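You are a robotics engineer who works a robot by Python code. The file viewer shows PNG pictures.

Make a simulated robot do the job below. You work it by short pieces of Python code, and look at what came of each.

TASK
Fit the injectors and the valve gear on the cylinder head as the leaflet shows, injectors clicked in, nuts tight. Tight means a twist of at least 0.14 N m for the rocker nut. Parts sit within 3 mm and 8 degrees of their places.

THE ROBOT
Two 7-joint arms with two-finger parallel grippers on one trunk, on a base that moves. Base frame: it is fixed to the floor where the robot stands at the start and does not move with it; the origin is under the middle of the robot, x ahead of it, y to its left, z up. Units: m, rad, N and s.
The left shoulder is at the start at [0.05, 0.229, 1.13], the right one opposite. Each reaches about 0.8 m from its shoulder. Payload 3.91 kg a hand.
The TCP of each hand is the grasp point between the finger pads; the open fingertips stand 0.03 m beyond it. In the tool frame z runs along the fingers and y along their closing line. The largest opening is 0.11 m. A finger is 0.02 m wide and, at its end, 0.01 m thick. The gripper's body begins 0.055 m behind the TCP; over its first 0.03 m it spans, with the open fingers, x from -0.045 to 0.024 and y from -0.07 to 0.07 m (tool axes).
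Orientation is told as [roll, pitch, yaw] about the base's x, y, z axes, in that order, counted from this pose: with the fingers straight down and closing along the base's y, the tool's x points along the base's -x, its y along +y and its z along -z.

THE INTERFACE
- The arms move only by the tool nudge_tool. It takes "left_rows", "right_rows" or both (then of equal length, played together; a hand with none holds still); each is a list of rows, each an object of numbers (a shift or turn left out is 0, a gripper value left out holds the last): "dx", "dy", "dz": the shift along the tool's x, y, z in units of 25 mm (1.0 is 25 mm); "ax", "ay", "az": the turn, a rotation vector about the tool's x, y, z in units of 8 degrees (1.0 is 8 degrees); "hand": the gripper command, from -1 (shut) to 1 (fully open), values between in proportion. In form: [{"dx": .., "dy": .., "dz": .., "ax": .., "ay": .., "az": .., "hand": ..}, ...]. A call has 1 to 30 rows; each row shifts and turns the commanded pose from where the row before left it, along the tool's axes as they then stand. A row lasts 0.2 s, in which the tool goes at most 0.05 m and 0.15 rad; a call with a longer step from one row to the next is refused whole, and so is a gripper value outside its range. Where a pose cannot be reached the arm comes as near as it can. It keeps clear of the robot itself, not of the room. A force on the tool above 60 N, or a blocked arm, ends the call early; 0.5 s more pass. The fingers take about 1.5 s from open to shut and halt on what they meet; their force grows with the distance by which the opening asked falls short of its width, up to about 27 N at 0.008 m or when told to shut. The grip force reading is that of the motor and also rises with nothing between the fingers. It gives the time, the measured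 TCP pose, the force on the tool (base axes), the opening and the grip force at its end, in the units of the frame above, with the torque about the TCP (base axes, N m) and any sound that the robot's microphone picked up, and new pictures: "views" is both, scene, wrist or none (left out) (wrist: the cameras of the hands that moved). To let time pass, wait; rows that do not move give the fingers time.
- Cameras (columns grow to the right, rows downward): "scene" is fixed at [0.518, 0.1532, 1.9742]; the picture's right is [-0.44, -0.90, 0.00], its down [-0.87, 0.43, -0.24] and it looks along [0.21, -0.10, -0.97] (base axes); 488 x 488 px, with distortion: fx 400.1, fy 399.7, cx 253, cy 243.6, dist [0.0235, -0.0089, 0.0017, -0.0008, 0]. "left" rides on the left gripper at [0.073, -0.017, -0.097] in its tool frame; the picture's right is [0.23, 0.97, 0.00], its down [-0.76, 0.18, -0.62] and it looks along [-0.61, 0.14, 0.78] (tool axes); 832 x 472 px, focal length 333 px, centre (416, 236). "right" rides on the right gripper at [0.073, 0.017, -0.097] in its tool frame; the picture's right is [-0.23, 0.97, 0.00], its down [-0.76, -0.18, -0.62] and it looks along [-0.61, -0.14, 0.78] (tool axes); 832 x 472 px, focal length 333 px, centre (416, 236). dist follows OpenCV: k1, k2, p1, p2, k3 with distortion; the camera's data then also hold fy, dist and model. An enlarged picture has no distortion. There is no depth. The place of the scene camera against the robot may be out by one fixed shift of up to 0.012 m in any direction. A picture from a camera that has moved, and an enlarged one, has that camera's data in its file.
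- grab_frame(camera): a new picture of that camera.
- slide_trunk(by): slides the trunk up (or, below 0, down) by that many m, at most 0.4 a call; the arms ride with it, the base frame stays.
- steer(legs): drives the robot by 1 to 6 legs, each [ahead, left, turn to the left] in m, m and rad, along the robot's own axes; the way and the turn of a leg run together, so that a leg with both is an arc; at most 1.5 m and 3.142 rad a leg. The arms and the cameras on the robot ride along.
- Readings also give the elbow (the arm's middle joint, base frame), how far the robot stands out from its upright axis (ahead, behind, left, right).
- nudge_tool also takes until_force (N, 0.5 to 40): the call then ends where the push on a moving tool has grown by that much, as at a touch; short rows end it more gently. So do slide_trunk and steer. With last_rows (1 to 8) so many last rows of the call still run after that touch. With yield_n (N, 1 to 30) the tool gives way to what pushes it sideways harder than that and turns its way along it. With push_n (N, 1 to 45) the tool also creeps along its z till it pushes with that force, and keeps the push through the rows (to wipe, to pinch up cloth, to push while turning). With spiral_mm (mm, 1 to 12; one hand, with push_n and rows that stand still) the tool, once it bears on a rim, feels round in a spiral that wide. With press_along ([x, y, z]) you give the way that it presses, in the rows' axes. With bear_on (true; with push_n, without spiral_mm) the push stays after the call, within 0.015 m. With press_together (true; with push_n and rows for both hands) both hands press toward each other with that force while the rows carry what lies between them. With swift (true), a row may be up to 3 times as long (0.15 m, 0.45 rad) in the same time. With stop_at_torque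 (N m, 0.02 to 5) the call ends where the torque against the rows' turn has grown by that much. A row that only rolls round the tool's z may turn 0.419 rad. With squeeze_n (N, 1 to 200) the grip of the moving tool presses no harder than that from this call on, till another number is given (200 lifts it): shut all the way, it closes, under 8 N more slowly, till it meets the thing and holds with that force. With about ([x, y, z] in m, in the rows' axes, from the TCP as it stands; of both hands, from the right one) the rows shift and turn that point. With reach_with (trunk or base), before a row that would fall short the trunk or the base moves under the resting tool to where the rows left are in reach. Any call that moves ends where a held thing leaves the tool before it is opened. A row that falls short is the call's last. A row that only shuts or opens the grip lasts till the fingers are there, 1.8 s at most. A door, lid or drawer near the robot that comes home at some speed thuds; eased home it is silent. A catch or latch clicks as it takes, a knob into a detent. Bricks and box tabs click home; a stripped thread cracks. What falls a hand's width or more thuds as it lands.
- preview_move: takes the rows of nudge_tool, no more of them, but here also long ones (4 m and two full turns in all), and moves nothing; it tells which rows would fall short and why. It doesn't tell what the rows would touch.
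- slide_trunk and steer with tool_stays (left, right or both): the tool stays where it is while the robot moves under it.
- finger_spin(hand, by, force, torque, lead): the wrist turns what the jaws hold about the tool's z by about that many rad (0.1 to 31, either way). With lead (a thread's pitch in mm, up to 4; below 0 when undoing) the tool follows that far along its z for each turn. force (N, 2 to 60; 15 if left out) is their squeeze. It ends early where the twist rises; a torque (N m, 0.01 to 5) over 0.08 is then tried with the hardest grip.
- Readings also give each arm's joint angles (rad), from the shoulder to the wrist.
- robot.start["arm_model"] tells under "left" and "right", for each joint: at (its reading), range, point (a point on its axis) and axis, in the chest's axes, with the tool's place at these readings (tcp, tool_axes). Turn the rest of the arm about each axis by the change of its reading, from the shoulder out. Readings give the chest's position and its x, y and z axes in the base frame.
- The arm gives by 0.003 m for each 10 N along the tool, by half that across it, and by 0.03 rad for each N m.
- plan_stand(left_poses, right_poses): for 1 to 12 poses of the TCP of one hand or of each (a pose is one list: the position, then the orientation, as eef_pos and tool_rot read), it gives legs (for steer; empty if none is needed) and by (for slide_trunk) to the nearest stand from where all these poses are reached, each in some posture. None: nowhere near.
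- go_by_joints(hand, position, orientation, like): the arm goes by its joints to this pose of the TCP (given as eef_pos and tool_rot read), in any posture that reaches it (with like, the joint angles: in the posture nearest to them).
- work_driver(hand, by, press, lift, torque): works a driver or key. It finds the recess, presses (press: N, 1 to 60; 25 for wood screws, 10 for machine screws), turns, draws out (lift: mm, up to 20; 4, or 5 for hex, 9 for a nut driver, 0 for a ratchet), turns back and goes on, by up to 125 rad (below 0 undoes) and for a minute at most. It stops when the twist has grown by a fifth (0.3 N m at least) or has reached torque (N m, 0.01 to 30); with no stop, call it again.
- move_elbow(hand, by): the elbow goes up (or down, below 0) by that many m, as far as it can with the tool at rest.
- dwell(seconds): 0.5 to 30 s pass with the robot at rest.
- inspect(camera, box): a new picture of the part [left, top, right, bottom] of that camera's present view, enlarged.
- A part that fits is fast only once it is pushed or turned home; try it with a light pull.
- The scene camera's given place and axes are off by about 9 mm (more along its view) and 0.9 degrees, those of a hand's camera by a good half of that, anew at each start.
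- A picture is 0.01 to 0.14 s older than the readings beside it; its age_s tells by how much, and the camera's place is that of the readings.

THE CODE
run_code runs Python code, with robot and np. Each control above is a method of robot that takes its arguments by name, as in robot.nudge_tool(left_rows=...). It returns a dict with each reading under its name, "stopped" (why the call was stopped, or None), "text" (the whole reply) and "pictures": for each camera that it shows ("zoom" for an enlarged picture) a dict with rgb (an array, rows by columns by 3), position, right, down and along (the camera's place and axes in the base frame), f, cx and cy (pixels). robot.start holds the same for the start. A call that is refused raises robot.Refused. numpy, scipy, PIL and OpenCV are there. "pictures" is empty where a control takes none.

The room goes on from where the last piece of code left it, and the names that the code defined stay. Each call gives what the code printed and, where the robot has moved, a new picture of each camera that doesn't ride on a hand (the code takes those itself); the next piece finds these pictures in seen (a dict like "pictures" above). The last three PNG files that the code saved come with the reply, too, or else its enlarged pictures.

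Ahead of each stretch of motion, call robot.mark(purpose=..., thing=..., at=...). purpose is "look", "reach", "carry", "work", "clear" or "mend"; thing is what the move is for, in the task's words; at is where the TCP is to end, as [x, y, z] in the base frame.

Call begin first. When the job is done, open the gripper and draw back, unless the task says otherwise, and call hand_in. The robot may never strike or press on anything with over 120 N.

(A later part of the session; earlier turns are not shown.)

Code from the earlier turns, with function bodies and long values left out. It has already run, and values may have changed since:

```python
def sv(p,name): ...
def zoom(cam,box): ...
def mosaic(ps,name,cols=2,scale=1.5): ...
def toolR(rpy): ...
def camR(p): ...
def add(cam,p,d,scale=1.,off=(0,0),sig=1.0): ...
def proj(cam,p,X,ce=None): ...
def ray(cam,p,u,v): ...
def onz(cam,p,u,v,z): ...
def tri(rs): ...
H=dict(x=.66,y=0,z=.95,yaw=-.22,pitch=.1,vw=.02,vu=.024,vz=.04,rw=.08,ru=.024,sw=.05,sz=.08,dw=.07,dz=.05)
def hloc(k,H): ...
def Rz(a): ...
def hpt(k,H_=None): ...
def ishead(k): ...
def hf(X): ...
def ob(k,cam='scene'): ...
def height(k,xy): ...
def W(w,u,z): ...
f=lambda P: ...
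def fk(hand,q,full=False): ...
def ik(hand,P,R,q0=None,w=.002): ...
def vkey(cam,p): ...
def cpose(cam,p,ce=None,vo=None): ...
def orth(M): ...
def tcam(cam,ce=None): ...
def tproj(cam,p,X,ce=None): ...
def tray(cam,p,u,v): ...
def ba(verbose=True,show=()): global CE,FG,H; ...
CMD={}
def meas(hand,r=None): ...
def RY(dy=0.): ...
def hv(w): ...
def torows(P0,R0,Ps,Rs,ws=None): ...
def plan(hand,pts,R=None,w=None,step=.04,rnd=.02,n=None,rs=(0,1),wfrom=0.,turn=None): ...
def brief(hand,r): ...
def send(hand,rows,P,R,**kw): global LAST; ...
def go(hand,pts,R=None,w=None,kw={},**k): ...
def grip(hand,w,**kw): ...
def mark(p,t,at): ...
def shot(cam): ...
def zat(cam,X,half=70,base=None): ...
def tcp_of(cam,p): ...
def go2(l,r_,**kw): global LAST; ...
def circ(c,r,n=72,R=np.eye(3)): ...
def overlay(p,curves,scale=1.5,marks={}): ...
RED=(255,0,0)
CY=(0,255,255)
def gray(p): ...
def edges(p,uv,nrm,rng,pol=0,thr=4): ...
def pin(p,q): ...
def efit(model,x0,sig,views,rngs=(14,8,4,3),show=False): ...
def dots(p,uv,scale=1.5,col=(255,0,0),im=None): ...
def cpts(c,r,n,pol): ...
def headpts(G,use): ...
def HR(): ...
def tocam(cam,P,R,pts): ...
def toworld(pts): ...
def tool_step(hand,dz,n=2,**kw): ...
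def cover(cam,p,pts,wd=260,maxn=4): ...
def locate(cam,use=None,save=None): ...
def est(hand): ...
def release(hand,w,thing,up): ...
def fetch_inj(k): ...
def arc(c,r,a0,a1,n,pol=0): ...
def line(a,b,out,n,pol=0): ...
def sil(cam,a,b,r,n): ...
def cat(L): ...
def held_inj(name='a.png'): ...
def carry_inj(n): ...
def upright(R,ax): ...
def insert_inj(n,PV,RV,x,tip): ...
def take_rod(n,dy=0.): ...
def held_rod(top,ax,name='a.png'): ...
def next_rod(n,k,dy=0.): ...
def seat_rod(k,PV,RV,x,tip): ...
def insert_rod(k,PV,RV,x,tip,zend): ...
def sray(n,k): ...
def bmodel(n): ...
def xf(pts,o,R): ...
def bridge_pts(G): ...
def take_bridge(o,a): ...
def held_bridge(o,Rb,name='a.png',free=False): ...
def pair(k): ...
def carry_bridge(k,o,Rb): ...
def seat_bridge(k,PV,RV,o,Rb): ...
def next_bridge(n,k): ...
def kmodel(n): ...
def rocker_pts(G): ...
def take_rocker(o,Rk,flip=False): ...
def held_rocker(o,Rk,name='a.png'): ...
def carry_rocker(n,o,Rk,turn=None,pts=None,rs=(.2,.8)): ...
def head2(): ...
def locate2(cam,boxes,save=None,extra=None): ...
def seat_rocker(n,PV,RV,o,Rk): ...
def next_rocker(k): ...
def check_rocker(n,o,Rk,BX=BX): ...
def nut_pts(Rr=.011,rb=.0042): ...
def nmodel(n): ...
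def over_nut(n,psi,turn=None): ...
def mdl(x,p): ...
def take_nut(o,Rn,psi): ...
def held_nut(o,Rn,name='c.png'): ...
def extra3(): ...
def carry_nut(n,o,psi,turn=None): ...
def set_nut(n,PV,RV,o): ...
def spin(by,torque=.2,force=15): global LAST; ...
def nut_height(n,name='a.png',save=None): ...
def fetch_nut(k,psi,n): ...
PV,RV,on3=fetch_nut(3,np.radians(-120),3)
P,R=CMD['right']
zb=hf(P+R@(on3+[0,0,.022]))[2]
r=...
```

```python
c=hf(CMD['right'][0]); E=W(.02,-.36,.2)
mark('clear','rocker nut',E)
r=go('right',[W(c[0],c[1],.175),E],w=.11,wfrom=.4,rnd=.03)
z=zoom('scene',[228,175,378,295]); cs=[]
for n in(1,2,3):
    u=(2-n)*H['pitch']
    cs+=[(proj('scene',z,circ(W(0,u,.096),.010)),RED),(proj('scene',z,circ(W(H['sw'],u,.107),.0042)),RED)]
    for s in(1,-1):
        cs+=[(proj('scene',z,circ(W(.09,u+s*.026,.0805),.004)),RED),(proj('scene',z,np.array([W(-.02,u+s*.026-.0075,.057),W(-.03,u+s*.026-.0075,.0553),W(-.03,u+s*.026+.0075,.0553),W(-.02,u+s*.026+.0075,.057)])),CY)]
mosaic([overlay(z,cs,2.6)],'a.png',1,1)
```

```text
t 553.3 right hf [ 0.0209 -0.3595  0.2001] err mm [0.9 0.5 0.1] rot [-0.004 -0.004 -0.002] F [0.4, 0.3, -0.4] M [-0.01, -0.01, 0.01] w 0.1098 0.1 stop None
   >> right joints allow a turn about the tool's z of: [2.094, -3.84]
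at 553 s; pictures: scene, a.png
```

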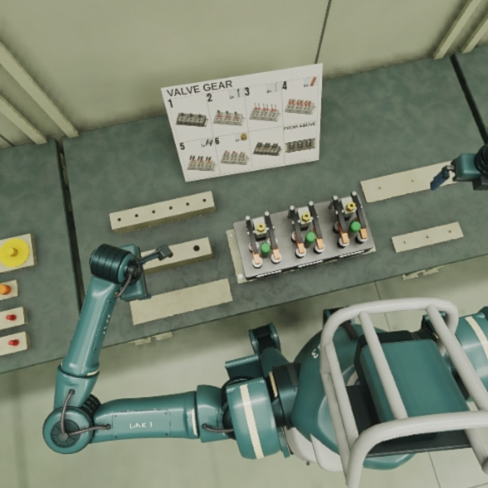

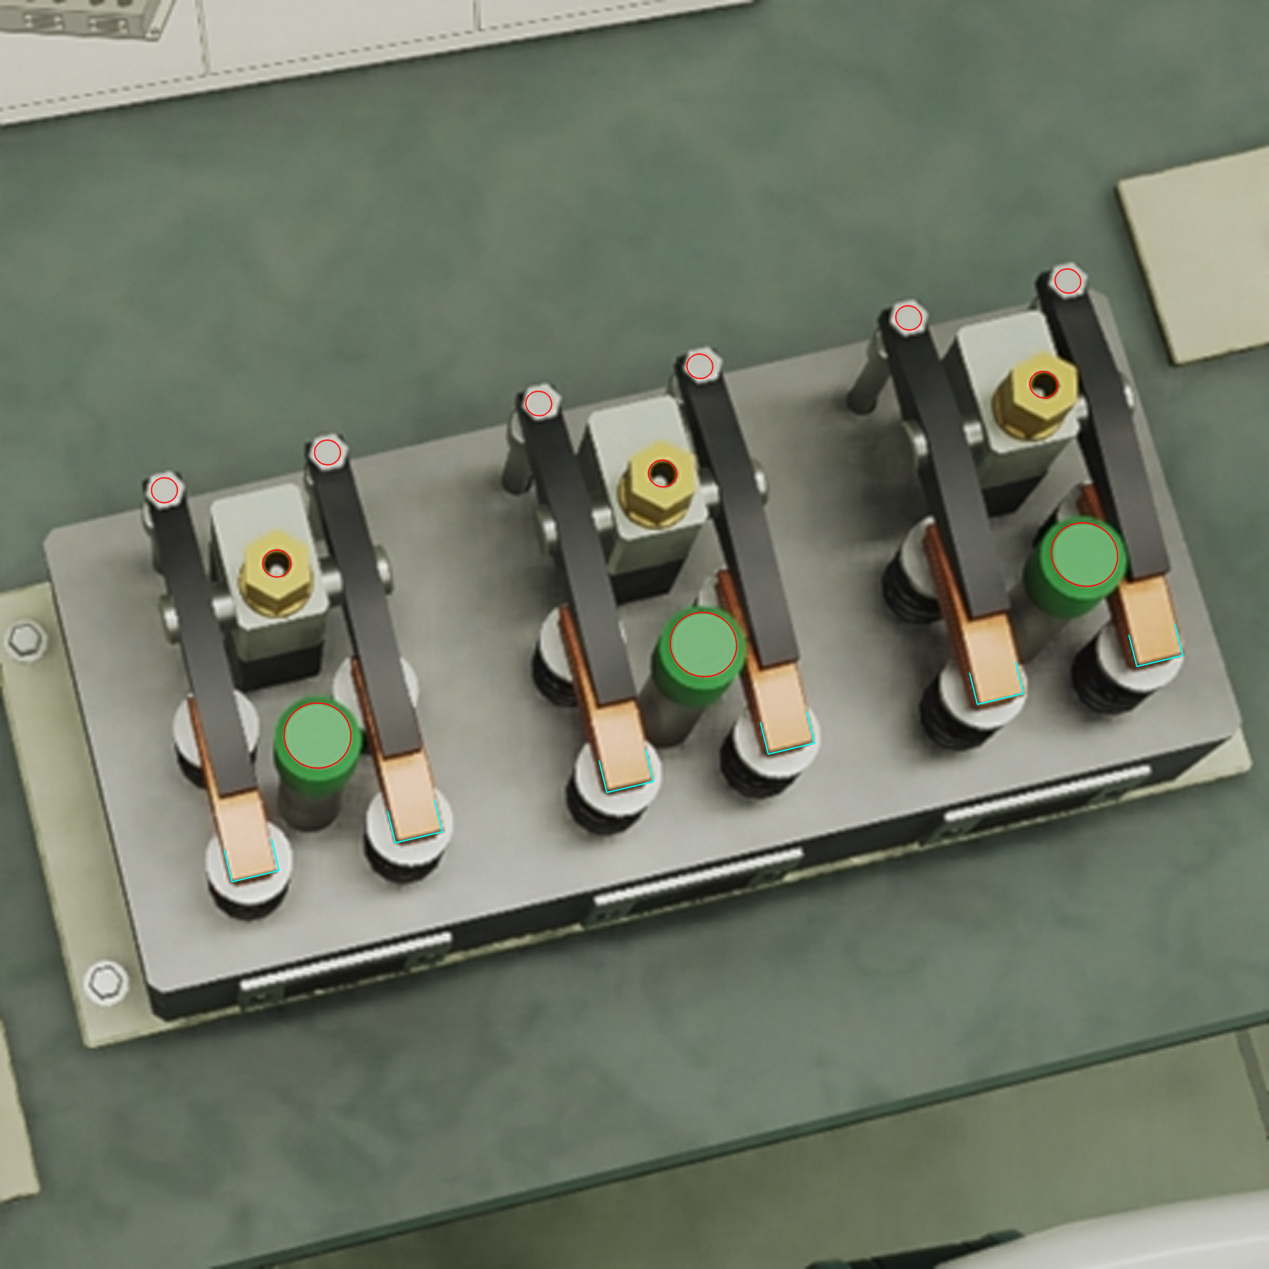

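Request:
hand_in()

```text
Handed in.
```

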